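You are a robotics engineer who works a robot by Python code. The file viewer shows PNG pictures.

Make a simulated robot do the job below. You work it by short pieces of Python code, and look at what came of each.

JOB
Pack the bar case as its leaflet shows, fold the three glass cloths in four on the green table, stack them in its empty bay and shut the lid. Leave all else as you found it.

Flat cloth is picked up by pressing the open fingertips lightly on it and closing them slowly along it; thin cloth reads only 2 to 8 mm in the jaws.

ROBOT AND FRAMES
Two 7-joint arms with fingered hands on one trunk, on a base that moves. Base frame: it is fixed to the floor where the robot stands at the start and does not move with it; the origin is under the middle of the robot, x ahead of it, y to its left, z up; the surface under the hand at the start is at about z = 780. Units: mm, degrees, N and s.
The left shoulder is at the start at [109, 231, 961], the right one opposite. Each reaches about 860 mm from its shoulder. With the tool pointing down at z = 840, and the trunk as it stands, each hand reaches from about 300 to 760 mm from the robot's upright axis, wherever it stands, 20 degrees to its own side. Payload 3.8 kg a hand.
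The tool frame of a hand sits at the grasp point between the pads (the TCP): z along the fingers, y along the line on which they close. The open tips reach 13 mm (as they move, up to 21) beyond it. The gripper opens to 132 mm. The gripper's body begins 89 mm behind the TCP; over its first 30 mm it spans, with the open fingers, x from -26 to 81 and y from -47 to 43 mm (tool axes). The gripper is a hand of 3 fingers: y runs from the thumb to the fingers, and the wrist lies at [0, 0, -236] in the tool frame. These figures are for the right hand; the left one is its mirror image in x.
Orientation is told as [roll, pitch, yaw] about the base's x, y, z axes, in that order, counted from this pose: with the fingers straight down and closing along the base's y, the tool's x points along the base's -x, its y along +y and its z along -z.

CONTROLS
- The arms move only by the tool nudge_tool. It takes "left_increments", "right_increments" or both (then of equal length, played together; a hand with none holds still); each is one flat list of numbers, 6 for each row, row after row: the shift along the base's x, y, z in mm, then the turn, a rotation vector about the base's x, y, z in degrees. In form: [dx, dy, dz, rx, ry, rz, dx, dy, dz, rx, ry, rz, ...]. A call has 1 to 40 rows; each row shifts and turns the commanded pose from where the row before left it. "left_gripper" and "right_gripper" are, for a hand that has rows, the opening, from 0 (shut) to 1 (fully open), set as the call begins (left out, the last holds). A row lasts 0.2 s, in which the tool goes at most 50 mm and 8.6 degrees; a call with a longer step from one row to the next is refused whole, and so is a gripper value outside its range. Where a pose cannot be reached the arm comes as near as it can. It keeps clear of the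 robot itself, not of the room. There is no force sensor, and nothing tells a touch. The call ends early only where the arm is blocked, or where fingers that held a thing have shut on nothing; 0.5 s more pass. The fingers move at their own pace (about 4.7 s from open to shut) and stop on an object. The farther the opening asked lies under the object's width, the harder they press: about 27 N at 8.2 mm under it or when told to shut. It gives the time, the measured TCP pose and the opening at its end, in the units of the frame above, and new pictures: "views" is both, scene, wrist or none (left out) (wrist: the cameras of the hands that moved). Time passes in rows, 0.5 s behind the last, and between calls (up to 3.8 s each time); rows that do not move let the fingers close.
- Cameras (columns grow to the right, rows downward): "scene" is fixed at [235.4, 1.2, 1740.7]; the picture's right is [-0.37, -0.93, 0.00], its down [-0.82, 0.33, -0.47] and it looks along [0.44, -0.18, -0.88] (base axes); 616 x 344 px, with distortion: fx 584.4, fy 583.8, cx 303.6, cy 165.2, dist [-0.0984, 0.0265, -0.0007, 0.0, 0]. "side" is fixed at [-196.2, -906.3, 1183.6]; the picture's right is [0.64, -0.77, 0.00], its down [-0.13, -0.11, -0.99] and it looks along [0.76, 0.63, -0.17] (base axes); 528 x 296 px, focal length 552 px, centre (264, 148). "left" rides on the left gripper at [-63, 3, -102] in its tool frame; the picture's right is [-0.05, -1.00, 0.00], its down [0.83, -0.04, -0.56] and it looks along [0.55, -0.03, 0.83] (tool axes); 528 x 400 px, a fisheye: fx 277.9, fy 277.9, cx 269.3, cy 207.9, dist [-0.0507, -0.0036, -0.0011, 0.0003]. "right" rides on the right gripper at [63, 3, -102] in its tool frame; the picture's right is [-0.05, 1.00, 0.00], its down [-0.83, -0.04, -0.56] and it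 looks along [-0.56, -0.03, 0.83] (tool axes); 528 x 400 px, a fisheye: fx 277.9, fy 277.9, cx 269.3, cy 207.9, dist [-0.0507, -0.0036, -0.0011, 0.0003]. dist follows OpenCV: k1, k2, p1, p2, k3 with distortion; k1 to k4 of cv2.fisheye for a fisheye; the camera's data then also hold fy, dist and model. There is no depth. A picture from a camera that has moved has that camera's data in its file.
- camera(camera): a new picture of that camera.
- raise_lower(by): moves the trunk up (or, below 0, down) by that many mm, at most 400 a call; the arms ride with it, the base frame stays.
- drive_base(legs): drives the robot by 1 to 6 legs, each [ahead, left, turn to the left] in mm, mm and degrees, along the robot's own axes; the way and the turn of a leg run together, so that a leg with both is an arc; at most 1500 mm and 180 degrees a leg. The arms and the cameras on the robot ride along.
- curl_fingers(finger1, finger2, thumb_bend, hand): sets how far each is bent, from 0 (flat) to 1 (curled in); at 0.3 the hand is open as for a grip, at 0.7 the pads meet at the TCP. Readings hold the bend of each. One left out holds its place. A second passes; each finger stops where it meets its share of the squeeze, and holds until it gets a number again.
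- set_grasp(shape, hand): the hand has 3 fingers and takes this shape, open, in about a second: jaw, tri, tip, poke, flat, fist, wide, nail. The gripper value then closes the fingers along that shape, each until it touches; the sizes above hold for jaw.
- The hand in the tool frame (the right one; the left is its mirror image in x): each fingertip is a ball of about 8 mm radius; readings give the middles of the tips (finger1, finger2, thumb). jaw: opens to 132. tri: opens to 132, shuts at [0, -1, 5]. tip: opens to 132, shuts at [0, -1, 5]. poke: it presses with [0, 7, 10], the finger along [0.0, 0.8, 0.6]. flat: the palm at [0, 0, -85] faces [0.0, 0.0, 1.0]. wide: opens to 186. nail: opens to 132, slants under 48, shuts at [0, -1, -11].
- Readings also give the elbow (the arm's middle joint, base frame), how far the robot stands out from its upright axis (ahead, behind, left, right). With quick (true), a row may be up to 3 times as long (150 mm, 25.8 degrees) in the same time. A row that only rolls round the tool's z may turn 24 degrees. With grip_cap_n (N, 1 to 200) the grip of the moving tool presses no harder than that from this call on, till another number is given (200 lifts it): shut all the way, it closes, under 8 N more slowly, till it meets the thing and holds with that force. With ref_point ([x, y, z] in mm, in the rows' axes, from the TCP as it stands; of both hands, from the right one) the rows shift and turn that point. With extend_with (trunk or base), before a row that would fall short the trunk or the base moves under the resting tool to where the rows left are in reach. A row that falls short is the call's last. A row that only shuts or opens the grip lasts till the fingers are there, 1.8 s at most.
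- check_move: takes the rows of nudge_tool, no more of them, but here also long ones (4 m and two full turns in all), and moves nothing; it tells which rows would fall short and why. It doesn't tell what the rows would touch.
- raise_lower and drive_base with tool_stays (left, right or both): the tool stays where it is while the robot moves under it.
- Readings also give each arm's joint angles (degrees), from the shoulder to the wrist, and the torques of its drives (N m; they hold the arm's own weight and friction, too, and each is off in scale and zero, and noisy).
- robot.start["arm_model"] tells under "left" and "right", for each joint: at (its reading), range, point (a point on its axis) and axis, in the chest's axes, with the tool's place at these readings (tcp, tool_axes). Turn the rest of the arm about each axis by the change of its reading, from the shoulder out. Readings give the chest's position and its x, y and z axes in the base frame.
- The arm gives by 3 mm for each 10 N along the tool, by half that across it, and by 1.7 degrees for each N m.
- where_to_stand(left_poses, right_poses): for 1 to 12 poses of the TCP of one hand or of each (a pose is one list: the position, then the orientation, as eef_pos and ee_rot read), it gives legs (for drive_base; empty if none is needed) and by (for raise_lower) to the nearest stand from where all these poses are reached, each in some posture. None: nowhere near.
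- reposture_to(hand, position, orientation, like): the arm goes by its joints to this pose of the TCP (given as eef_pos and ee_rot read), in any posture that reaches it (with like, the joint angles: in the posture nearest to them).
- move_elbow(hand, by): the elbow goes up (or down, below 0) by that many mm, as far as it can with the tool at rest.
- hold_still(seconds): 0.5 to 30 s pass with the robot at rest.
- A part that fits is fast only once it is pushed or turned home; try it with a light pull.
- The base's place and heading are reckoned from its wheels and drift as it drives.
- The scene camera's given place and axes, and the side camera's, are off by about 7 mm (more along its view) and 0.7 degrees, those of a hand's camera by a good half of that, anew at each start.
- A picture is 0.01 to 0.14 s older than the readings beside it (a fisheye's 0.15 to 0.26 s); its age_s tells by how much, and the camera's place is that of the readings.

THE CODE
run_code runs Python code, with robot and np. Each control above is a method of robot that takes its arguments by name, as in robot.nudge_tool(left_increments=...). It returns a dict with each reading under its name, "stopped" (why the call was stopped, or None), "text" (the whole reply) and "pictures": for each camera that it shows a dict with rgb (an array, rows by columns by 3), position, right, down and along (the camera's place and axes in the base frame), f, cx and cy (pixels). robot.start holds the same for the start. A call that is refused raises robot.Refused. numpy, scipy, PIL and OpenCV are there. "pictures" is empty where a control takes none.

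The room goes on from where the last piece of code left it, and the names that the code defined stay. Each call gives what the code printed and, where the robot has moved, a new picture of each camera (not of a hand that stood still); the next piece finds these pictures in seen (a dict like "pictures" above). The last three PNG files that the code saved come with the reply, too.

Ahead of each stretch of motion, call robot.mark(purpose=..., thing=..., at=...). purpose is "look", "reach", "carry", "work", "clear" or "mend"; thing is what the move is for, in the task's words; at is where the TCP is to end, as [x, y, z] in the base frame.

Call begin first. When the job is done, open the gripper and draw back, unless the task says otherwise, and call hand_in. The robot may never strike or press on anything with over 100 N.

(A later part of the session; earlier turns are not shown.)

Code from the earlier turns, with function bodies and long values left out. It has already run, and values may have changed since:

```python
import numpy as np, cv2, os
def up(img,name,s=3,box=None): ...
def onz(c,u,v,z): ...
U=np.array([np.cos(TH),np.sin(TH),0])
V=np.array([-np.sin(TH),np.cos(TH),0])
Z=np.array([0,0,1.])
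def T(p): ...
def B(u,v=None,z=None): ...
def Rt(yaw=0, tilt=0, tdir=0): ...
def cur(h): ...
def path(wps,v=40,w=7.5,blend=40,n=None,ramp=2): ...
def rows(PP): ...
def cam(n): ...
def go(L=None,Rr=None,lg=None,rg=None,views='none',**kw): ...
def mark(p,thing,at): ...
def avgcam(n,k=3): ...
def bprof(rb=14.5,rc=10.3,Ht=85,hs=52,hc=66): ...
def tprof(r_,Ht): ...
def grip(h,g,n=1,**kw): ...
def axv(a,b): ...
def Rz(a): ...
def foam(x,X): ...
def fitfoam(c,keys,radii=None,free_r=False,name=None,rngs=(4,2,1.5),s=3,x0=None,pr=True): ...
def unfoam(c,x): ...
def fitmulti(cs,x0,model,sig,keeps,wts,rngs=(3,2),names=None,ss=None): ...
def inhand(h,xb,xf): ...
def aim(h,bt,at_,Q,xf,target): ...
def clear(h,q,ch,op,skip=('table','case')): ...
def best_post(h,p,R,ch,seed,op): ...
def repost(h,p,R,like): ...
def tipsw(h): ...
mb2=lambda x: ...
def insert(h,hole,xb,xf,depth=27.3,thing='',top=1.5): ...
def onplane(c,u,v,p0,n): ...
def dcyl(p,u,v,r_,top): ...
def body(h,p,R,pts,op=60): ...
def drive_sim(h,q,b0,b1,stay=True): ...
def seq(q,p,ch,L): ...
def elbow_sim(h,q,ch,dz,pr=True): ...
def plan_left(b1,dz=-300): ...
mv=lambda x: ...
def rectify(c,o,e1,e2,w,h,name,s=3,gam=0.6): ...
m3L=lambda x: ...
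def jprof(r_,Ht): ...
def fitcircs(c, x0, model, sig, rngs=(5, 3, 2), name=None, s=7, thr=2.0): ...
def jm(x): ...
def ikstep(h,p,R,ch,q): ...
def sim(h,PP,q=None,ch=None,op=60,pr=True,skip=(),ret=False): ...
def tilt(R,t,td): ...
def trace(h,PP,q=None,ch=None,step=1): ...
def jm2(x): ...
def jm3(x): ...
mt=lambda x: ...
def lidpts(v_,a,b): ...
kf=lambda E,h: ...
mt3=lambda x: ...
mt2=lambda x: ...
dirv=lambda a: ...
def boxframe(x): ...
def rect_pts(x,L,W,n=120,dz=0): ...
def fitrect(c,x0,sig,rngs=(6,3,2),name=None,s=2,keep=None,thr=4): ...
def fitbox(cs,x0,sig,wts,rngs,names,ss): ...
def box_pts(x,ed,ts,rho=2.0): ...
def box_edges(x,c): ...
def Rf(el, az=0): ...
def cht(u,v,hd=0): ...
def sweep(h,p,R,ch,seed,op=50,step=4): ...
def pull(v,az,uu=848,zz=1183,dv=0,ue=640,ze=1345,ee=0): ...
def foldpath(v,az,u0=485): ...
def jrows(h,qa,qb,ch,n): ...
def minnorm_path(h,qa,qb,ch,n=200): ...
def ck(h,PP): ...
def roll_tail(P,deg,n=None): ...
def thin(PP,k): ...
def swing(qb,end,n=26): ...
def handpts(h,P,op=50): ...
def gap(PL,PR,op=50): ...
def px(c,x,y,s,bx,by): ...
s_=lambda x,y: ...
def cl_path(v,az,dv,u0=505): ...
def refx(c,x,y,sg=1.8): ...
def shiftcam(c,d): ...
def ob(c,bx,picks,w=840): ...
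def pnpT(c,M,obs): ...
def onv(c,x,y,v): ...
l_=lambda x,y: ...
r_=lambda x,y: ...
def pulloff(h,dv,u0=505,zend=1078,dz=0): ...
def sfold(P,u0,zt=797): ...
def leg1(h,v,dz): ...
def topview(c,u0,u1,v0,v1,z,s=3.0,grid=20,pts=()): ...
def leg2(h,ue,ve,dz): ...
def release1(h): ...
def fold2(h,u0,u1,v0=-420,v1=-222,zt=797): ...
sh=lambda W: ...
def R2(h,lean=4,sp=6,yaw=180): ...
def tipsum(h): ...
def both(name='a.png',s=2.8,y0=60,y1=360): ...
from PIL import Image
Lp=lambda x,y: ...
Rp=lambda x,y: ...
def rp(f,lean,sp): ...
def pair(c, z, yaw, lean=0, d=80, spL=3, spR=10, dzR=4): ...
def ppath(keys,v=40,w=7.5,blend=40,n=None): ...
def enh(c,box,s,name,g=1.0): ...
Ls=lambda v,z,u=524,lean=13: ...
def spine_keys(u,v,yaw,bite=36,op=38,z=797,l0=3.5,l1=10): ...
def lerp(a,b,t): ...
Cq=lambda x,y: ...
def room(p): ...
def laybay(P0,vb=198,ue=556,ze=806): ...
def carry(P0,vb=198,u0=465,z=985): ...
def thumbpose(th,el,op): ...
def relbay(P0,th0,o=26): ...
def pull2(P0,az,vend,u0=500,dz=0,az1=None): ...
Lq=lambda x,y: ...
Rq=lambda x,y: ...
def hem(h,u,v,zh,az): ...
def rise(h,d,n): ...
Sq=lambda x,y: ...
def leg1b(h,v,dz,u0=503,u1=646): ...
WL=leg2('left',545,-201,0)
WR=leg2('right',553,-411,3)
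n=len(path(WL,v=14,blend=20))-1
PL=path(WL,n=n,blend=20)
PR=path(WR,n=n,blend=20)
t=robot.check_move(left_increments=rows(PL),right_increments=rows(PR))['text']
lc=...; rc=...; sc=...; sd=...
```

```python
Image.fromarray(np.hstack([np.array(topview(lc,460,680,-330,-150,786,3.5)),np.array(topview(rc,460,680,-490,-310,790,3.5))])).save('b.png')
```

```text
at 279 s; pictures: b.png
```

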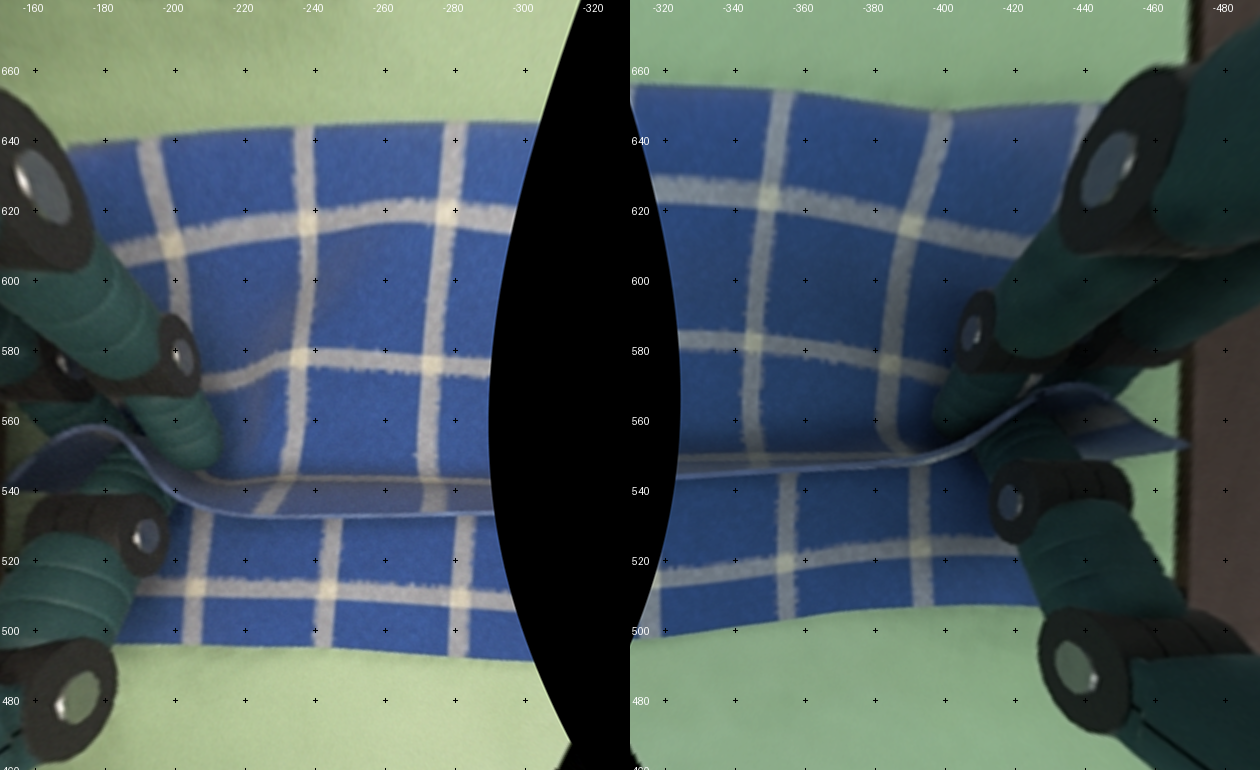

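```python
r=go(rise('left',-U*10,3)[:3],rise('right',-U*5,3)[:3])
PL=release1('left'); PR=release1('right'); sim('left',PL,op=46); sim('right',PR,op=46)
t=robot.check_move(left_increments=rows(PL),right_increments=rows(PR))['text']; print(t[:100])
if t.startswith('every'):
    mark('clear','blue glass cloth',PL[-1][0])
    r=go(PL,PR,lg=0.35,rg=0.35)
    sc=avgcam('scene',4); sd=avgcam('side',4); lc=avgcam('left',2); rc=avgcam('right',2)
    topview(sc,440,700,-490,-150,785,3).save('a.png'); up(sd['rgb'],'c.png',5,(180,160,420,296))
    Image.fromarray(np.hstack([np.array(topview(lc,460,680,-330,-150,786,3.5)),np.array(topview(rc,460,680,-490,-310,790,3.5))])).save('b.png')
```

```text
t 279.3 stopped None
left T [ 534.5 -200.6  804.4] rpy [15.0, 0.2, -101.4] w 0.0 q [87.2, 25.7, -96.1, 112.9, 57.9, -76.2, 112.5] elbowT [ 533.6   70.9 1139. ]
right T [ 548.1 -411.   807.6] rpy [15.4, 0.0, -101.6] w 0.0 q [62.7, 68.8, -81.6, 131.3, 48.4, -70.9, 85.5] elbowT [ 412.4 -682.5 1135.9]
chestT [ 174.8 -191.3 1181.8] bow 7.7 base [151.6, -226.8, -10.8] out [410.0, 280.0, 330.0, 560.0] travel [-479.0, 2.0]
   left off [-0.4  0.3  0.1] [-0.  -0.1 -0. ]
   right off [ 0.5 -0.3 -0.2] [0. 0. 0.]
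left 13 rows err 0.0 q [ 91.  27. -92. 122.  62. -82. 118.] elb [ 537.   69. 1165.] margin [ 79.  48.  51.  22. 102.  33.  54.] dq 2 {'table': (2, 'fing', 1), 'case': (31, 'fing', 8)}
right 13 rows err 0.0 q [ 65.  74. -78. 142.  53. -76.  89.] elb [ 401. -695. 1163.] margin [105.  73.  65.   2. 111.  39.  83.] dq 2 {'table': (5, 'fing', 1)}
every row is in reach
left fingertips at the last pose, as now bent (base frame): [[457.0, -310.0, 8
t 282.4 stopped None
left T [ 502.9 -200.2  852.9] rpy [15.0, 0.2, -101.4] w 45.5 q [91.2, 26.8, -92.3, 121.9, 62.3, -81.8, 118.1] elbowT [ 537.    69.5 1165.9]
right T [ 515.2 -410.6  855.7] rpy [15.4, -0.1, -101.6] w 46.5 q [66.1, 73.8, -79.6, 141.9, 52.6, -75.7, 89.5] elbowT [ 402.5 -693.7 1165. ]
chestT [ 175.  -191.4 1182. ] bow 7.6 base [151.6, -226.9, -10.8] out [420.0, 280.0, 330.0, 570.0] travel [-479.0, 2.0]
   left off [ 0.8  0.4 -0.5] [0. 0. 0.]
   right off [-0.5  0.3 -0.9] [-0.1  0.  -0. ]
at 282 s; pictures: scene, right, left, side, a.png, c.png, b.png
```

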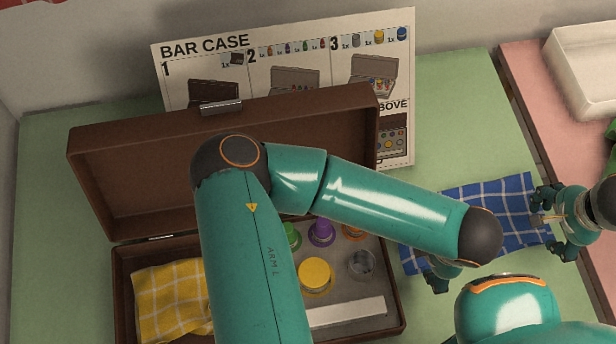

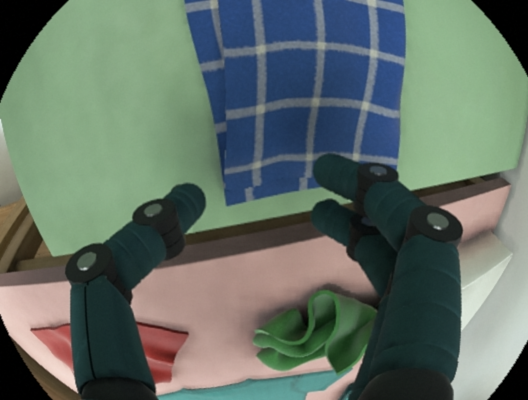

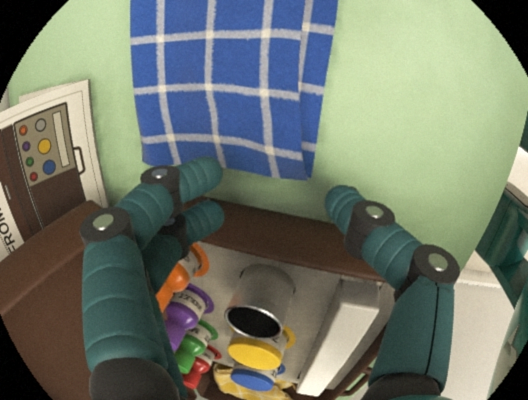

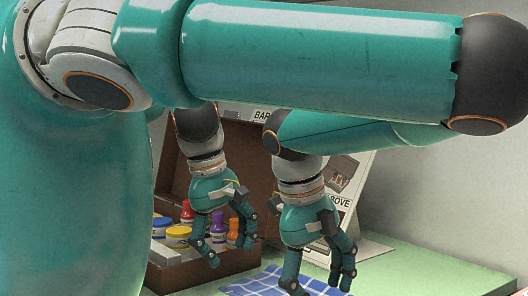

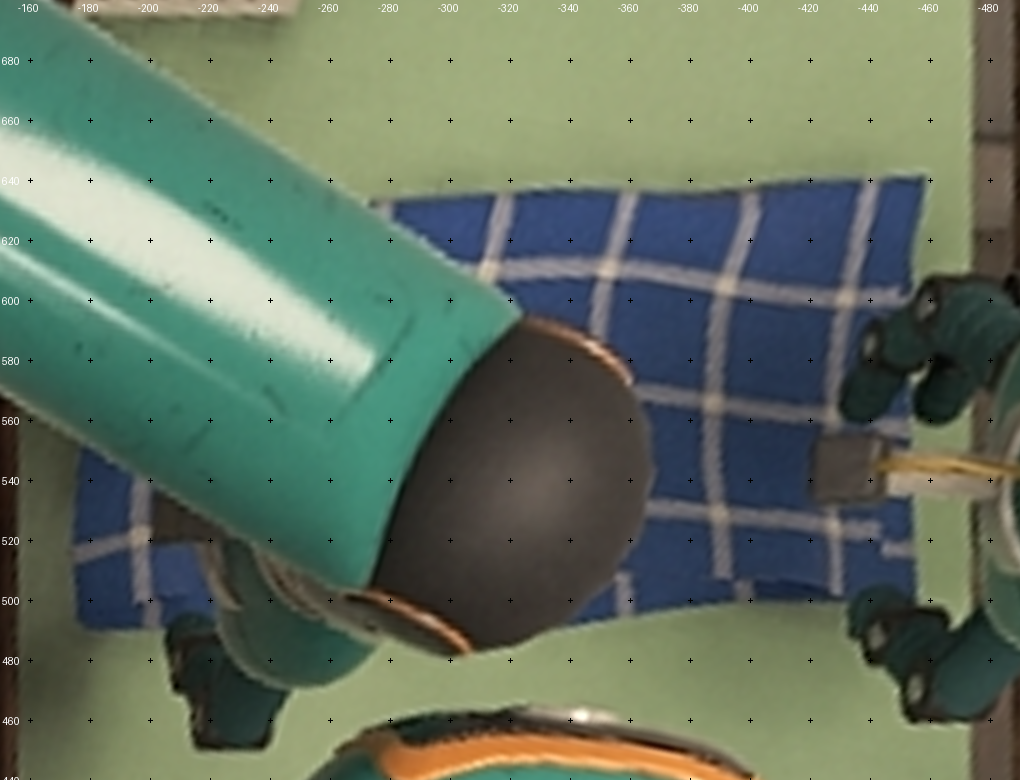

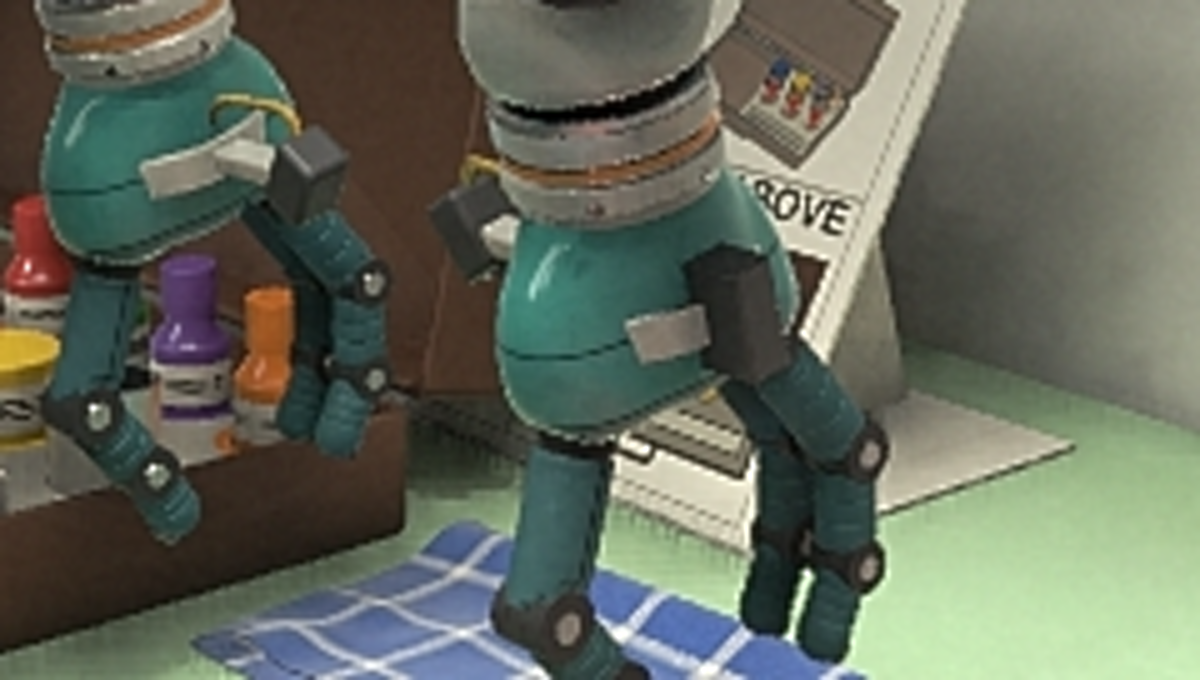

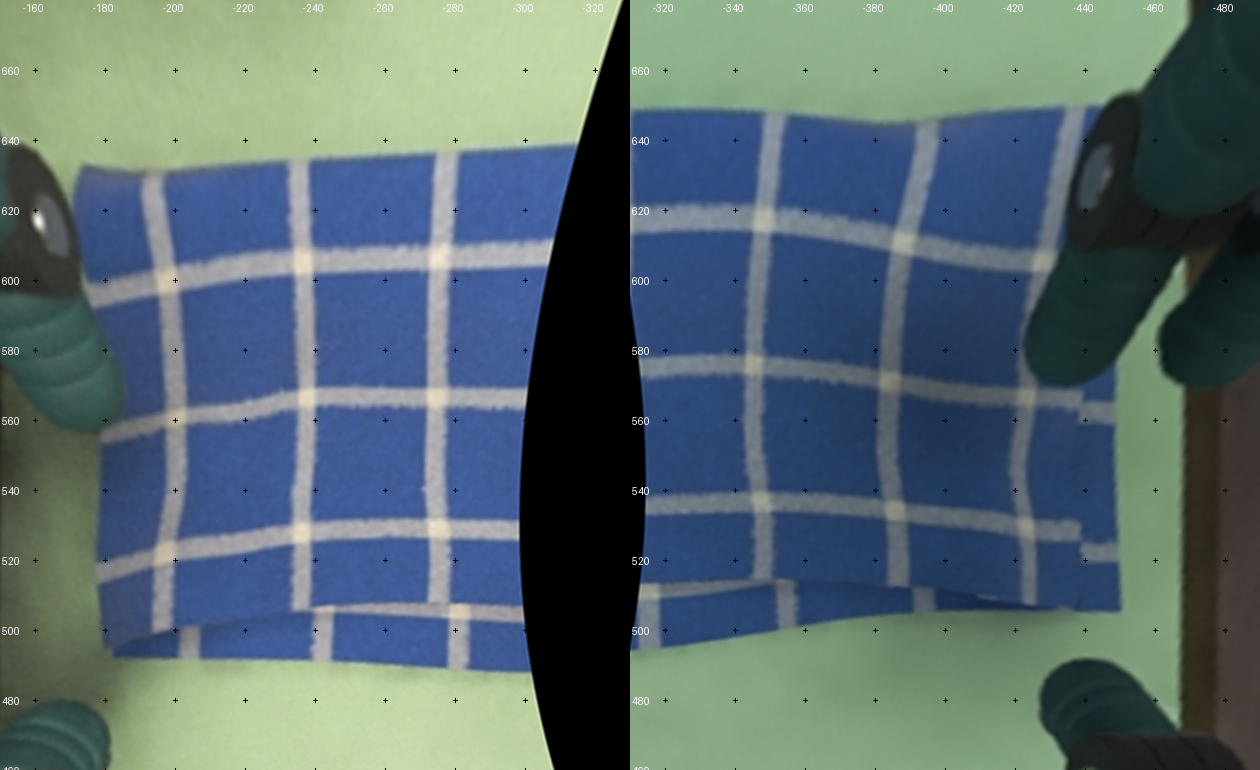

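```python
def edgeL(u,vf,op=34,z=795,yaw=182,lean=1.5):
    R=Rz(yaw-180)@R2('left',lean,0,180); e=Rz(yaw-180)@V
    return (B(u,vf,z)+e*(op/2+8.5),R)
def edgeR(u,vf,op=26,z=801.7,yaw=184,lean=3,sp=8):
    R=Rz(yaw-180)@R2('right',lean,sp,180); e=Rz(yaw-180)@V
    return (B(u,vf,z)+e*(op/2+8.5),R)
aL=edgeL(525,-450); aR=edgeR(620,-461); print(T(aL[0]),T(aR[0]),gap([aL],[aR],34))
pl,Rl=cur('left'); p,R=cur('right')
WR=[(p,R),(B(590,-430,885),Rt(235,12,0)),(aR[0]+Z*80+U*8,aR[1])]
WL=[(pl,Rl),(B(512,-250,880),Rt(235,6,0)),(B(520,-370,880),R2('left',2,0,186))]
n=max(len(path(WL)),len(path(WR)))-1; PL=path(WL,n=n); PR=path(WR,n=n); print(n,gap(PL,PR,40))
sim('left',PL,op=40); sim('right',PR,op=40)
print(robot.check_move(left_increments=rows(PL),right_increments=rows(PR))['text'][:500])
PL2=path(WL[:2]+[(aL[0]+Z*80,aL[1])],n=n); print(gap(PL2,PR,40)); sim('left',PL2,op=40)
print(robot.check_move(left_increments=rows(PL2),right_increments=rows(PR))['text'][:500])
```

```text
[ 524.1 -424.5  795. ] [ 618.5 -439.6  801.7] [24]
14 [45 45 50 65 86 90 80 59 43 34 26 33 51 64 63]
left 14 rows err 0.0 q [101.   0. -86.  75.  91. -79.  10.] elb [ 512.  -86. 1181.] margin [69. 23. 55. 23. 73. 34. 57.] dq 9 {}
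right 14 rows err 0.0 q [ 71.  64. -68.  99.  92. -85. 135.] elb [ 448. -655. 1161.] margin [99. 73. 68.  3. 72. 30. 37.] dq 4 {}
every row is in reach
left fingertips at the last pose, as now bent (base frame): [[421.0, -496.0, 874.0], [445.0, -499.0, 874.0], [439.0, -435.0, 877.0]]
right fingertips at the last pose, as now bent (base frame): [[534.0, -588.0, 874.0], [510.0, -585.0, 877.0], [530.0, -524.0, 880.0]]
[45 45 50 65 85 86 73 48 26 11 16 41 38 34 31]
left 14 rows err 0.0 q [102. -11. -84.  57.  93. -80.  -1.] elb [ 480. -141. 1171.] margin [68. 12. 55. 23. 71. 34. 57.] dq 11 {}
every row is in reach
left fingertips at the last pose, as now bent (base frame): [[412.0, -549.0, 869.0], [436.0, -553.0, 869.0], [435.0, -489.0, 872.0]]
right fingertips at the last pose, as now bent (base frame): [[534.0, -588.0, 874.0], [510.0, -585.0, 877.0], [530.0, -524.0, 880.0]]
at 282 s; pictures: scene, side
```

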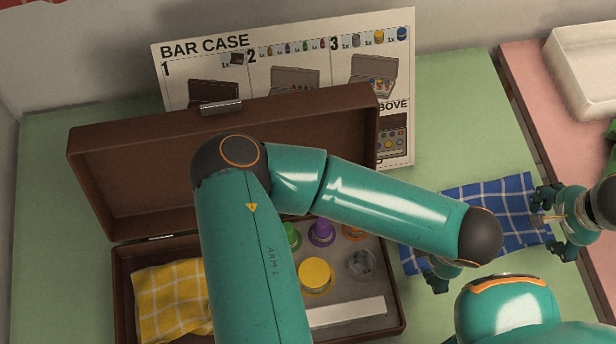

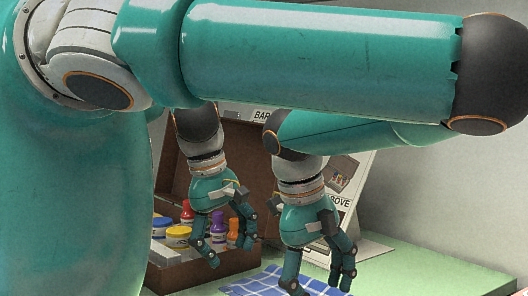

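```python
WR=[(p,R),(B(595,-430,875),Rt(232,10,0)),(aR[0]+Z*50+U*8,aR[1]),(aR[0]+Z*22+U*3,aR[1])]
WL=[(pl,Rl),(B(508,-235,875),Rt(232,6,0)),(B(518,-370,865),R2('left',2,0,186)),(aL[0]+Z*35,aL[1]),(aL[0]+Z*20,aL[1])]
PR=path(WR,n=14,blend=20); PL=path(WL,n=16,blend=20); PR+=[PR[-1]]*2; print(gap(PL,PR,40))
sim('left',PL+[aL],op=40); sim('right',PR+[aR],op=40)
print(robot.check_move(left_increments=rows(PL),right_increments=rows(PR))['text'][:500])
print(robot.check_move(left_increments=rows(PL+[aL]),right_increments=rows(PR+[aR]))['text'][:500])
```

```text
[ 45  46  54  73  97 106 101  83  64  52  41  44  58  60  42  26  27]
left 17 rows err 0.0 q [ 94. -16. -91.  48.  89. -74.  -5.] elb [ 461. -153. 1123.] margin [70.  7. 55. 23. 73. 34. 57.] dq 12 {'table': (0, 'fing', 17)}
right 17 rows err 0.0 q [ 65.  60. -71.  95.  86. -78. 134.] elb [ 446. -648. 1120.] margin [101.  73.  68.   3.  76.  33.  38.] dq 4 {'table': (4, 'fing', 17)}
every row is in reach
left fingertips at the last pose, as now bent (base frame): [[412.0, -549.0, 809.0], [436.0, -553.0, 809.0], [434.0, -489.0, 812.0]]
right fingertips at the last pose, as now bent (base frame): [[529.0, -587.0, 816.0], [506.0, -584.0, 819.0], [526.0, -523.0, 822.0]]
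every row is in reach
left fingertips at the last pose, as now bent (base frame): [[412.0, -549.0, 789.0], [436.0, -553.0, 789.0], [434.0, -489.0, 792.0]]
right fingertips at the last pose, as now bent (base frame): [[526.0, -586.0, 794.0], [503.0, -583.0, 797.0], [523.0, -522.0, 800.0]]
at 282 s; pictures: scene, side
```

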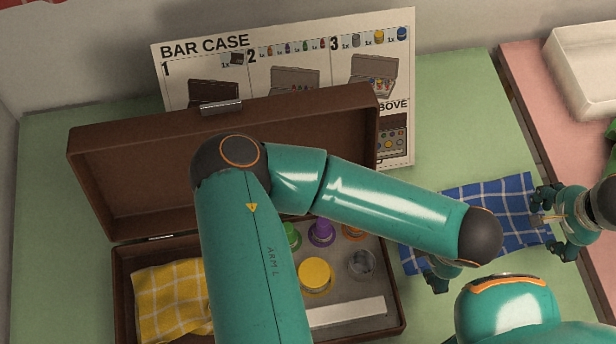

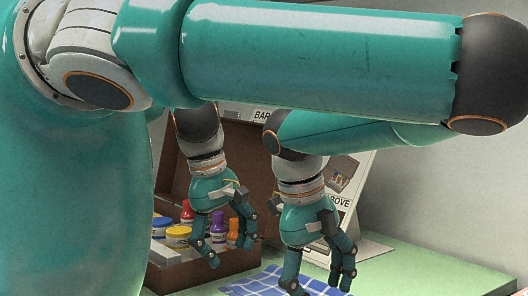

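```python
mark('reach','blue glass cloth',aL[0])
r=go(PL,PR,lg=0.26,rg=0.2); print(tipsum('left'),tipsum('right'))
lc=avgcam('left',3); rc=avgcam('right',3); sc=avgcam('scene',3)
Image.fromarray(np.hstack([np.array(topview(lc,470,610,-490,-370,784,6,pts=[T(t)[:2] for t in tipsw('left')])),np.array(topview(rc,540,680,-490,-370,789,6,pts=[T(t)[:2] for t in tipsw('right')]))])).save('b.png')
topview(sc,440,700,-490,-150,785,3).save('a.png')
print([T(t).round(1) for t in tipsw('left')],[T(t).round(1) for t in tipsw('right')])
```

```text
t 286.0 stopped None
left T [ 524.1 -424.8  815.4] rpy [-1.4, -0.1, 170.6] w 34.6 q [95.5, -14.9, -87.7, 50.6, 88.4, -76.0, -3.7] elbowT [ 466.7 -148.  1132. ]
right T [ 622.  -439.7  824.1] rpy [-3.1, -7.7, 173.1] w 26.1 q [67.0, 61.4, -71.0, 96.2, 87.5, -79.6, 133.7] elbowT [ 446.7 -650.9 1133.8]
chestT [ 174.5 -191.2 1182.3] bow 7.5 base [151.6, -226.8, -10.8] out [530.0, 280.0, 320.0, 530.0] travel [-479.0, 2.0]
   left off [ 0.  -0.3  0.4] [-0.1  0.1  0.1]
   right off [ 0.5 -0.2  0.4] [ 0.  -0.3  0.2]
([[-12.6, 25.1, 4.9], [11.8, 25.1, 5.1], [-0.3, -26.3, 3.6]], [14.2, 3.2, 5.6, -0.1, -0.1, 0.0, -0.1]) ([[11.4, 21.0, 5.2], [-11.9, 20.8, 5.7], [-0.1, -22.2, 4.4]], [17.0, 7.5, 6.0, 1.2, 0.1, 0.0, -0.0])
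[array([ 512.4, -450.3,  809.9]), array([ 536.8, -449.4,  809.7]), array([ 522.8, -398.5,  812.4])] [array([ 634. , -459.5,  816.3]), array([ 610.9, -461.1,  818.9]), array([ 619.6, -417.4,  820.9])]
at 286 s; pictures: scene, right, left, side, b.png, a.png
```

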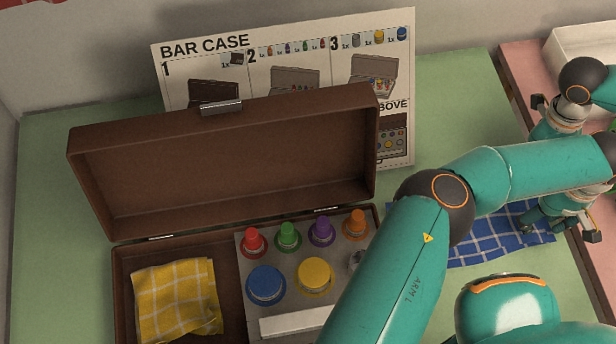

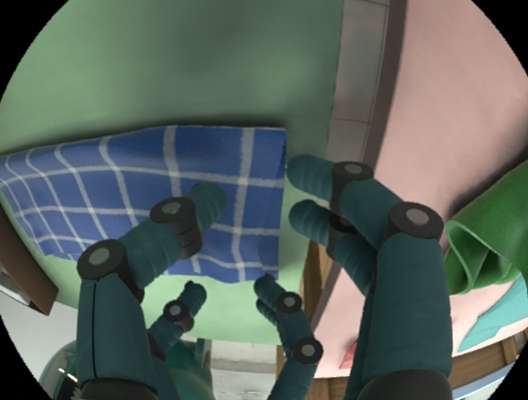

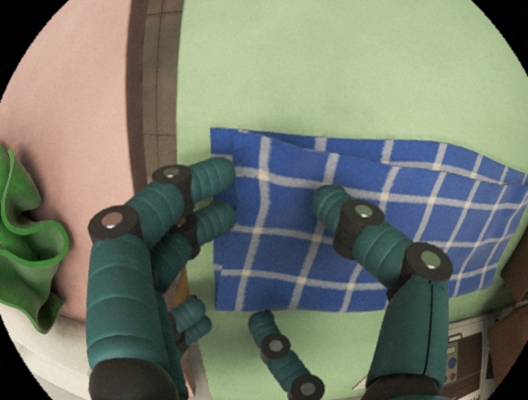

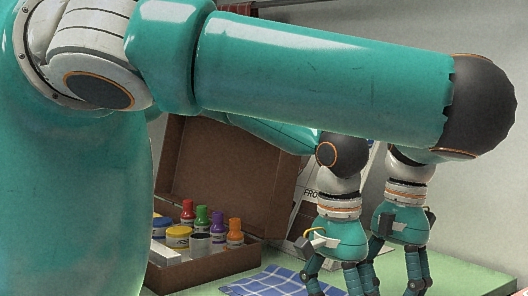

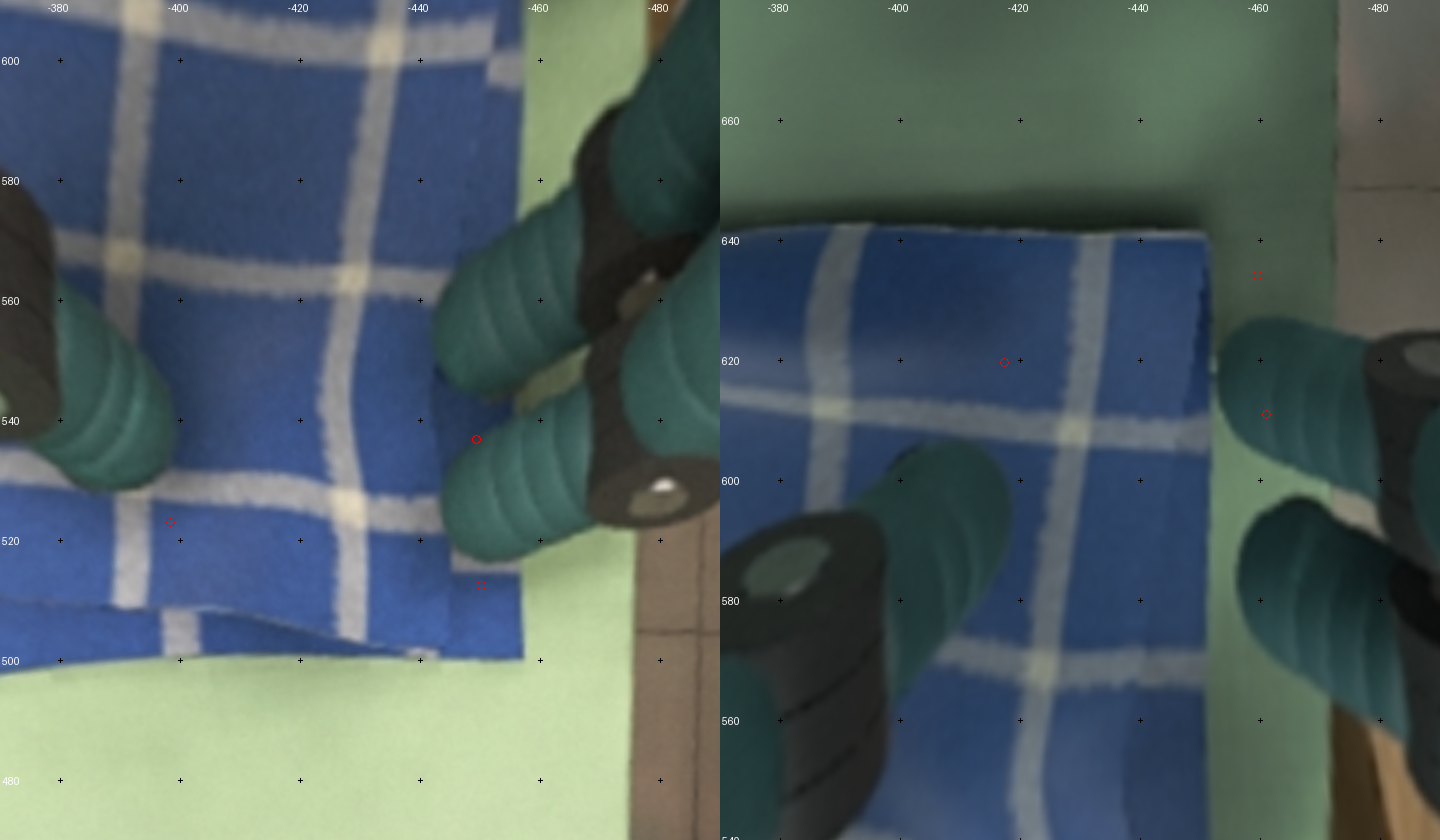

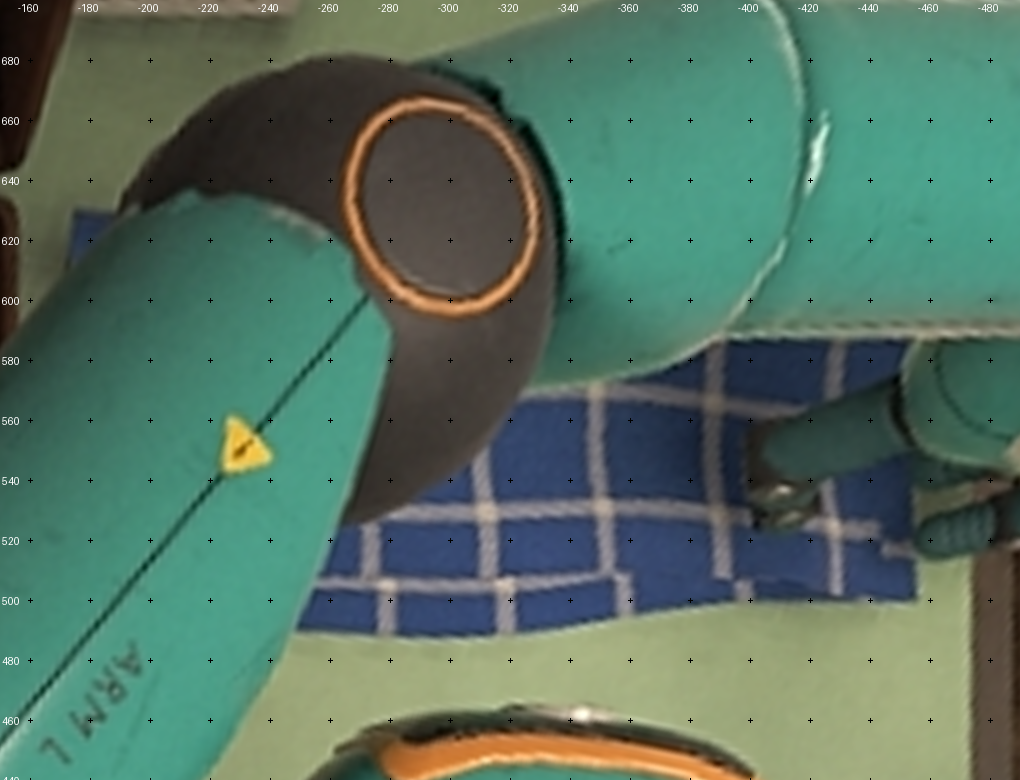

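```python
aL=edgeL(524.5,-452); aR=edgeR(620.5,-461.5)
r=go(path([cur('left'),aL],n=4),path([cur('right'),aR],n=4)); print(tipsum('left'),tipsum('right'))
print([T(t).round(1) for t in tipsw('left')],[T(t).round(1) for t in tipsw('right')])
lc=avgcam('left',3); rc=avgcam('right',3); both('a.png',2.8,60,360)
```

```text
t 287.3 stopped None
left T [ 523.6 -426.3  795.4] rpy [-1.3, 0.0, 170.6] w 34.6 q [94.5, -16.7, -90.4, 47.5, 89.4, -73.6, -4.9] elbowT [ 460.  -154.3 1121.8]
right T [ 619.  -439.8  801.8] rpy [-3.2, -7.7, 173.1] w 26.1 q [65.2, 60.3, -71.7, 95.2, 85.7, -77.7, 133.4] elbowT [ 445.4 -649.2 1122.3]
chestT [ 174.9 -191.2 1181.8] bow 7.7 base [151.6, -226.8, -10.8] out [530.0, 280.0, 320.0, 530.0] travel [-479.0, 2.0]
   left off [-0.   0.2  0.4] [-0.2  0.   0.1]
   right off [0.  0.2 0.1] [ 0.1 -0.3  0.2]
([[-12.6, 25.1, 4.9], [11.8, 25.1, 5.1], [-0.3, -26.3, 3.6]], [13.9, 2.2, 5.3, 0.1, -0.1, -0.0, -0.2]) ([[11.4, 21.0, 5.2], [-11.9, 20.8, 5.7], [-0.1, -22.2, 4.4]], [16.6, 6.8, 5.6, 0.9, 0.1, 0.0, -0.0])
[array([ 511.9, -451.7,  789.9]), array([ 536.3, -450.8,  789.7]), array([ 522.3, -399.9,  792.4])] [array([ 631.1, -459.6,  794. ]), array([ 608. , -461.2,  796.6]), array([ 616.7, -417.5,  798.7])]
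at 287 s; pictures: scene, right, left, side, a.png
```

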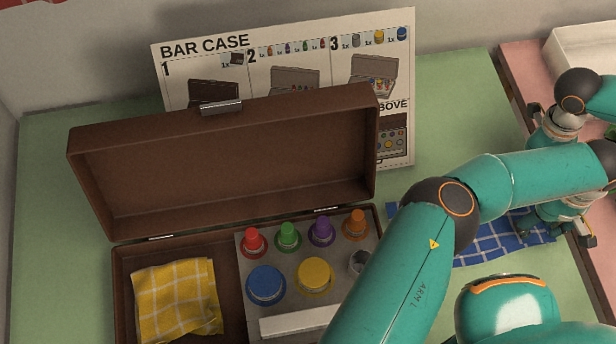

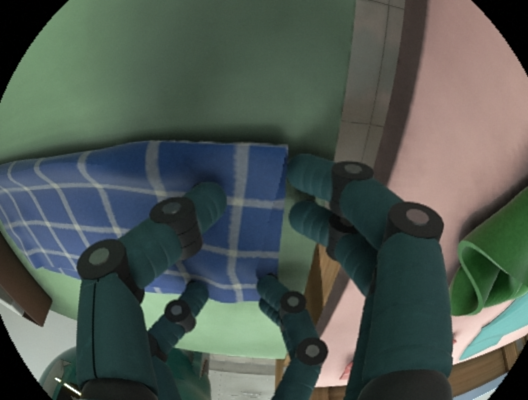

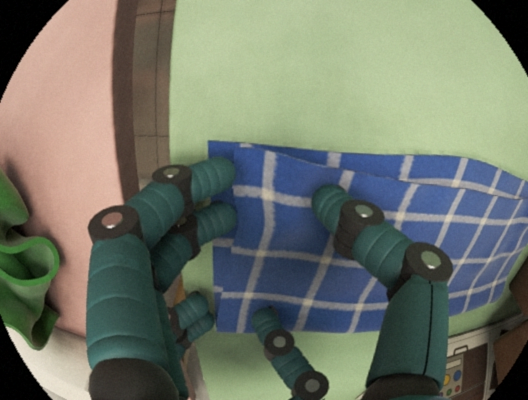

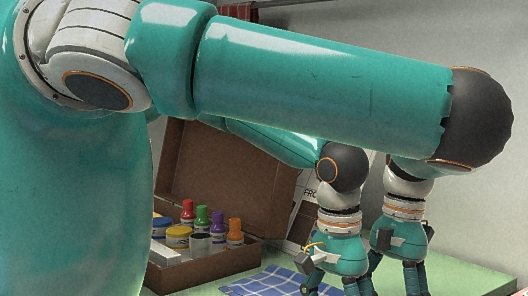

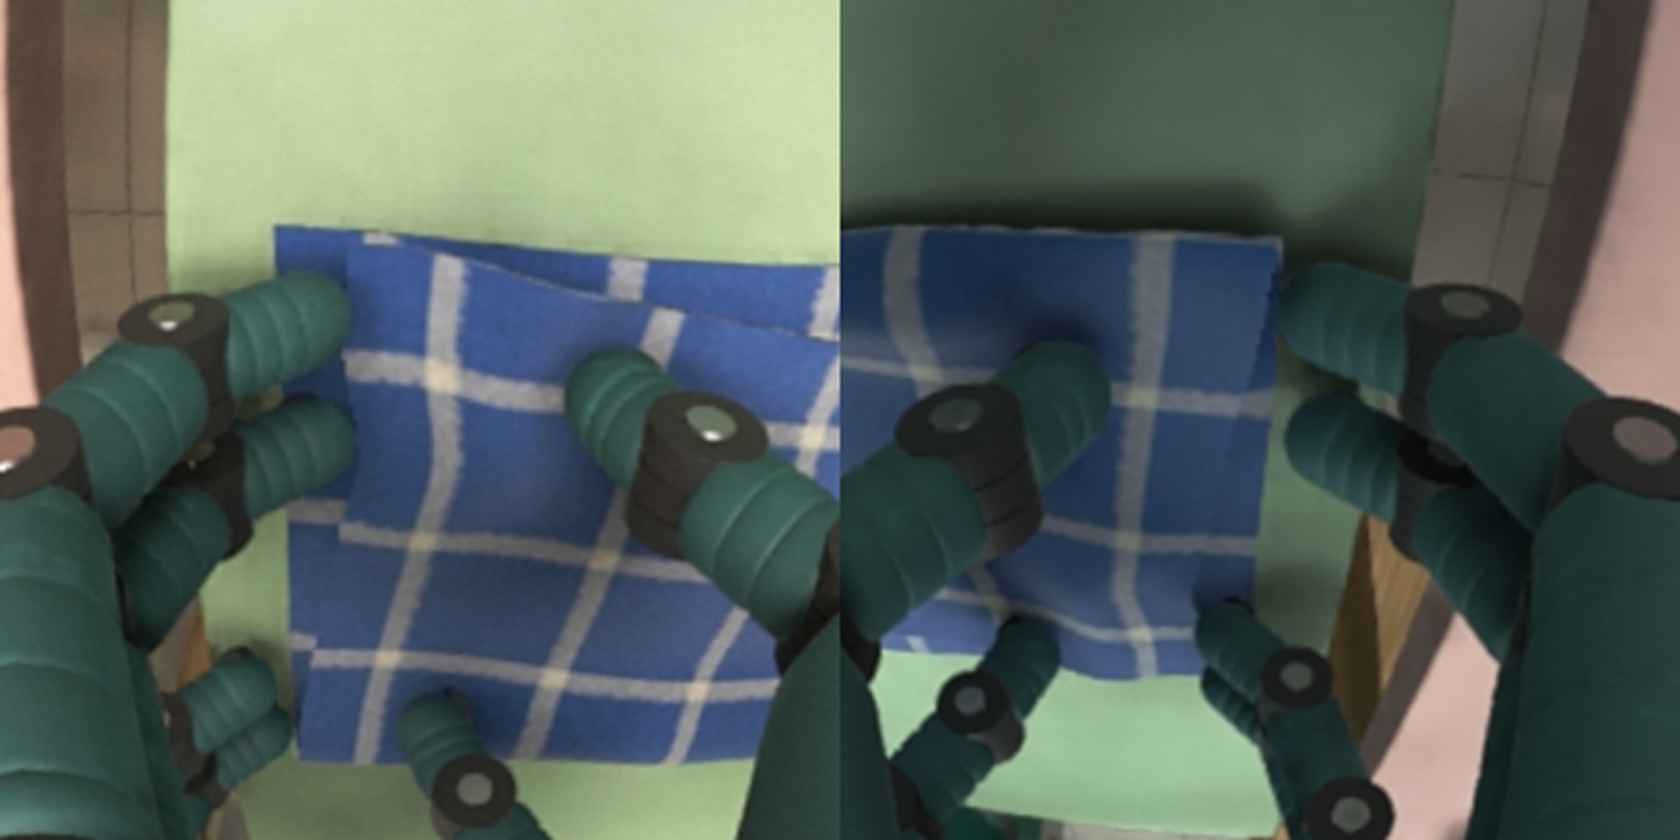

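```python
sc=avgcam('scene',10); lc=avgcam('left',6)
up(lc['rgb'],'a.png',6,(195,120,480,230)); up(sc['rgb'],'b.png',12,(445,215,565,275))
```

```text
at 287 s; pictures: a.png, b.png
```

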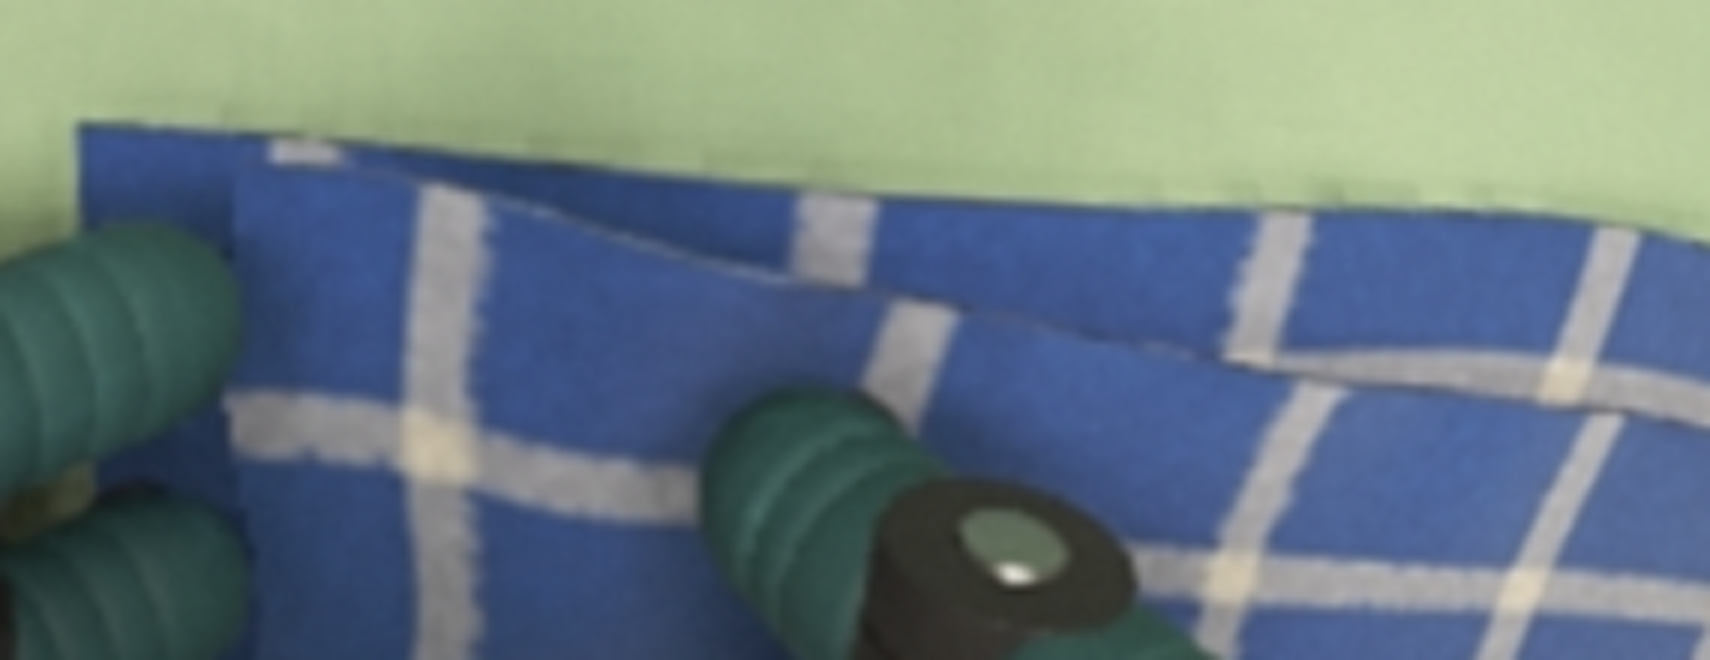

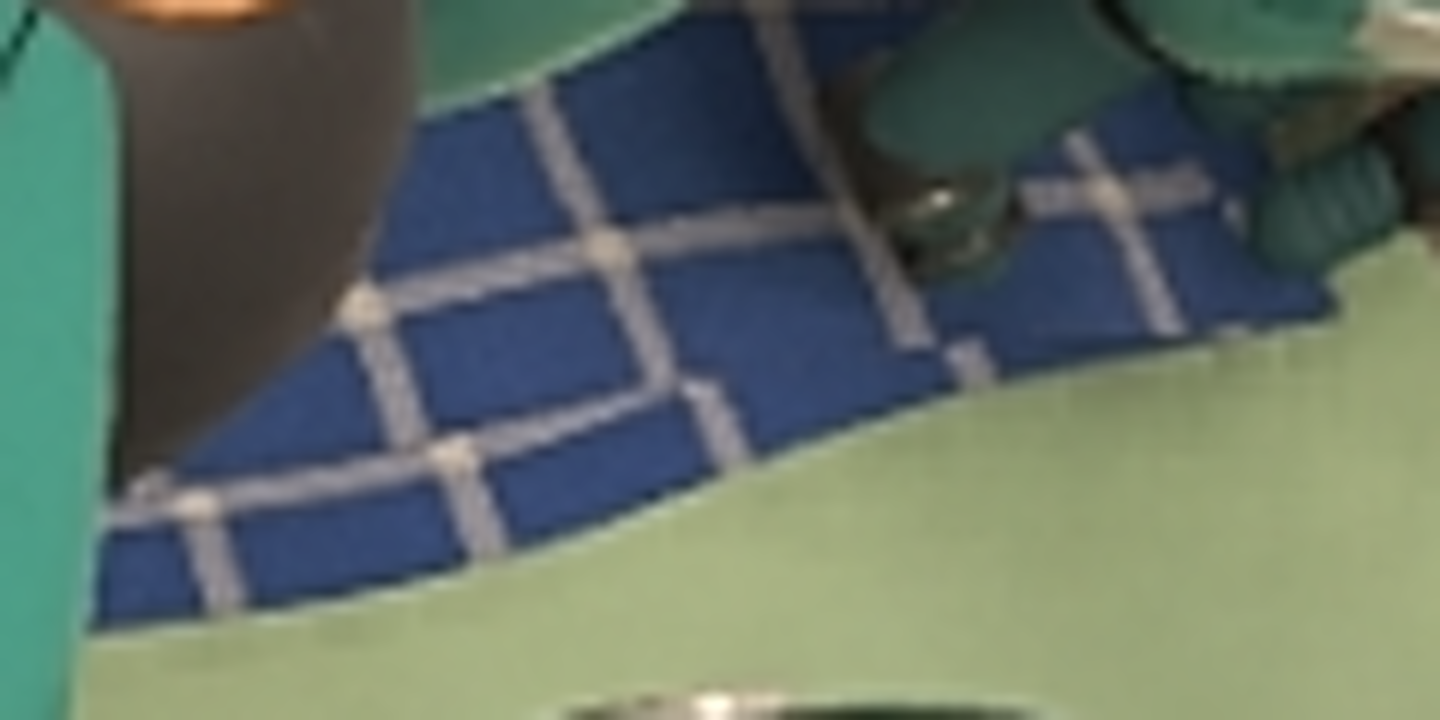

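```python
A_=[(78,122),(303,138),(838,196),(1288,212),(1616,228)]; B_=[(1338,318),(1235,335),(978,388),(738,466),(490,560)]
Ms=np.array([T(onz(*px(sc,*b_,12,445,215),783)) for b_ in B_]); print(Ms.round(1))
for z in (780,782,784,786):
    Ml=np.array([T(onz(*px(lc,*a_,6,195,120),z)) for a_ in A_]); print(z,np.linalg.norm(Ml[1:,:2]-Ml[0,:2],axis=1).round(1))
print(np.linalg.norm(Ms[1:,:2]-Ms[0,:2],axis=1).round(1))
```

```text
[[ 499.7 -456.   783. ]
 [ 500.3 -439.7  783. ]
 [ 500.1 -398.8  783. ]
 [ 495.7 -359.6  783. ]
 [ 489.2 -319.1  783. ]]
780 [ 17.2  58.8  99.9 140.5]
782 [ 16.9  57.8  98.2 138.1]
784 [ 16.6  56.8  96.5 135.7]
786 [ 16.3  55.8  94.8 133.3]
[ 16.3  57.3  96.5 137.3]
at 287 s; pictures: none, as the robot has not moved
```

```python
def closing(h,d,m,n,dz=0): P=cur(h); return [P]+[(P[0]+d*min(1,i/m)+Z*dz,P[1]) for i in range(1,n+1)]
r=go(closing('left',Rz(2)@V*17,6,9,-0.4),closing('right',Rz(4)@V*12.5,4.5,9,0),lg=0,rg=0,grip_cap_n=22); print(tipsum('left'),tipsum('right'))
print([T(t).round(1) for t in tipsw('left')],[T(t).round(1) for t in tipsw('right')])
lc=avgcam('left',3); rc=avgcam('right',3); both('a.png',2.8,60,360)
```

```text
t 289.5 stopped None
left T [ 523.7 -409.   795.2] rpy [-1.2, 0.0, 170.7] w 4.3 q [94.0, -12.2, -90.9, 55.0, 88.2, -73.1, -1.6] elbowT [ 475.2 -133.9 1125.1]
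right T [ 617.9 -426.5  802.3] rpy [-3.2, -7.8, 173.1] w 0.0 q [65.6, 58.9, -71.7, 95.5, 85.3, -78.2, 135.1] elbowT [ 450.3 -643.1 1118.9]
chestT [ 174.9 -191.1 1181.7] bow 7.7 base [151.6, -226.8, -10.8] out [530.0, 280.0, 320.0, 520.0] travel [-479.0, 2.0]
   left off [0.7 0.3 0.2] [-0.1  0.   0.1]
   right off [-0.2  0.9  0.5] [ 0.   0.1 -0. ]
([[-11.8, 8.2, 5.6], [11.4, 7.1, 4.6], [-0.7, -8.1, 1.3]], [13.0, 1.2, 5.1, -0.1, 0.2, -0.3, -0.2]) ([[12.6, 4.2, 5.9], [-11.5, 0.0, 4.7], [0.0, -5.0, 4.8]], [17.0, 7.6, 5.5, 0.6, -0.4, 0.0, -0.0])
[array([ 512.2, -417.5,  789.4]), array([ 535.3, -415.6,  790.5]), array([ 522.6, -400.9,  794.1])] [array([ 629.9, -429.4,  794.5]), array([ 605.9, -427.2,  799.2]), array([ 616.9, -421.3,  797.8])]
at 290 s; pictures: scene, right, left, side, a.png
```

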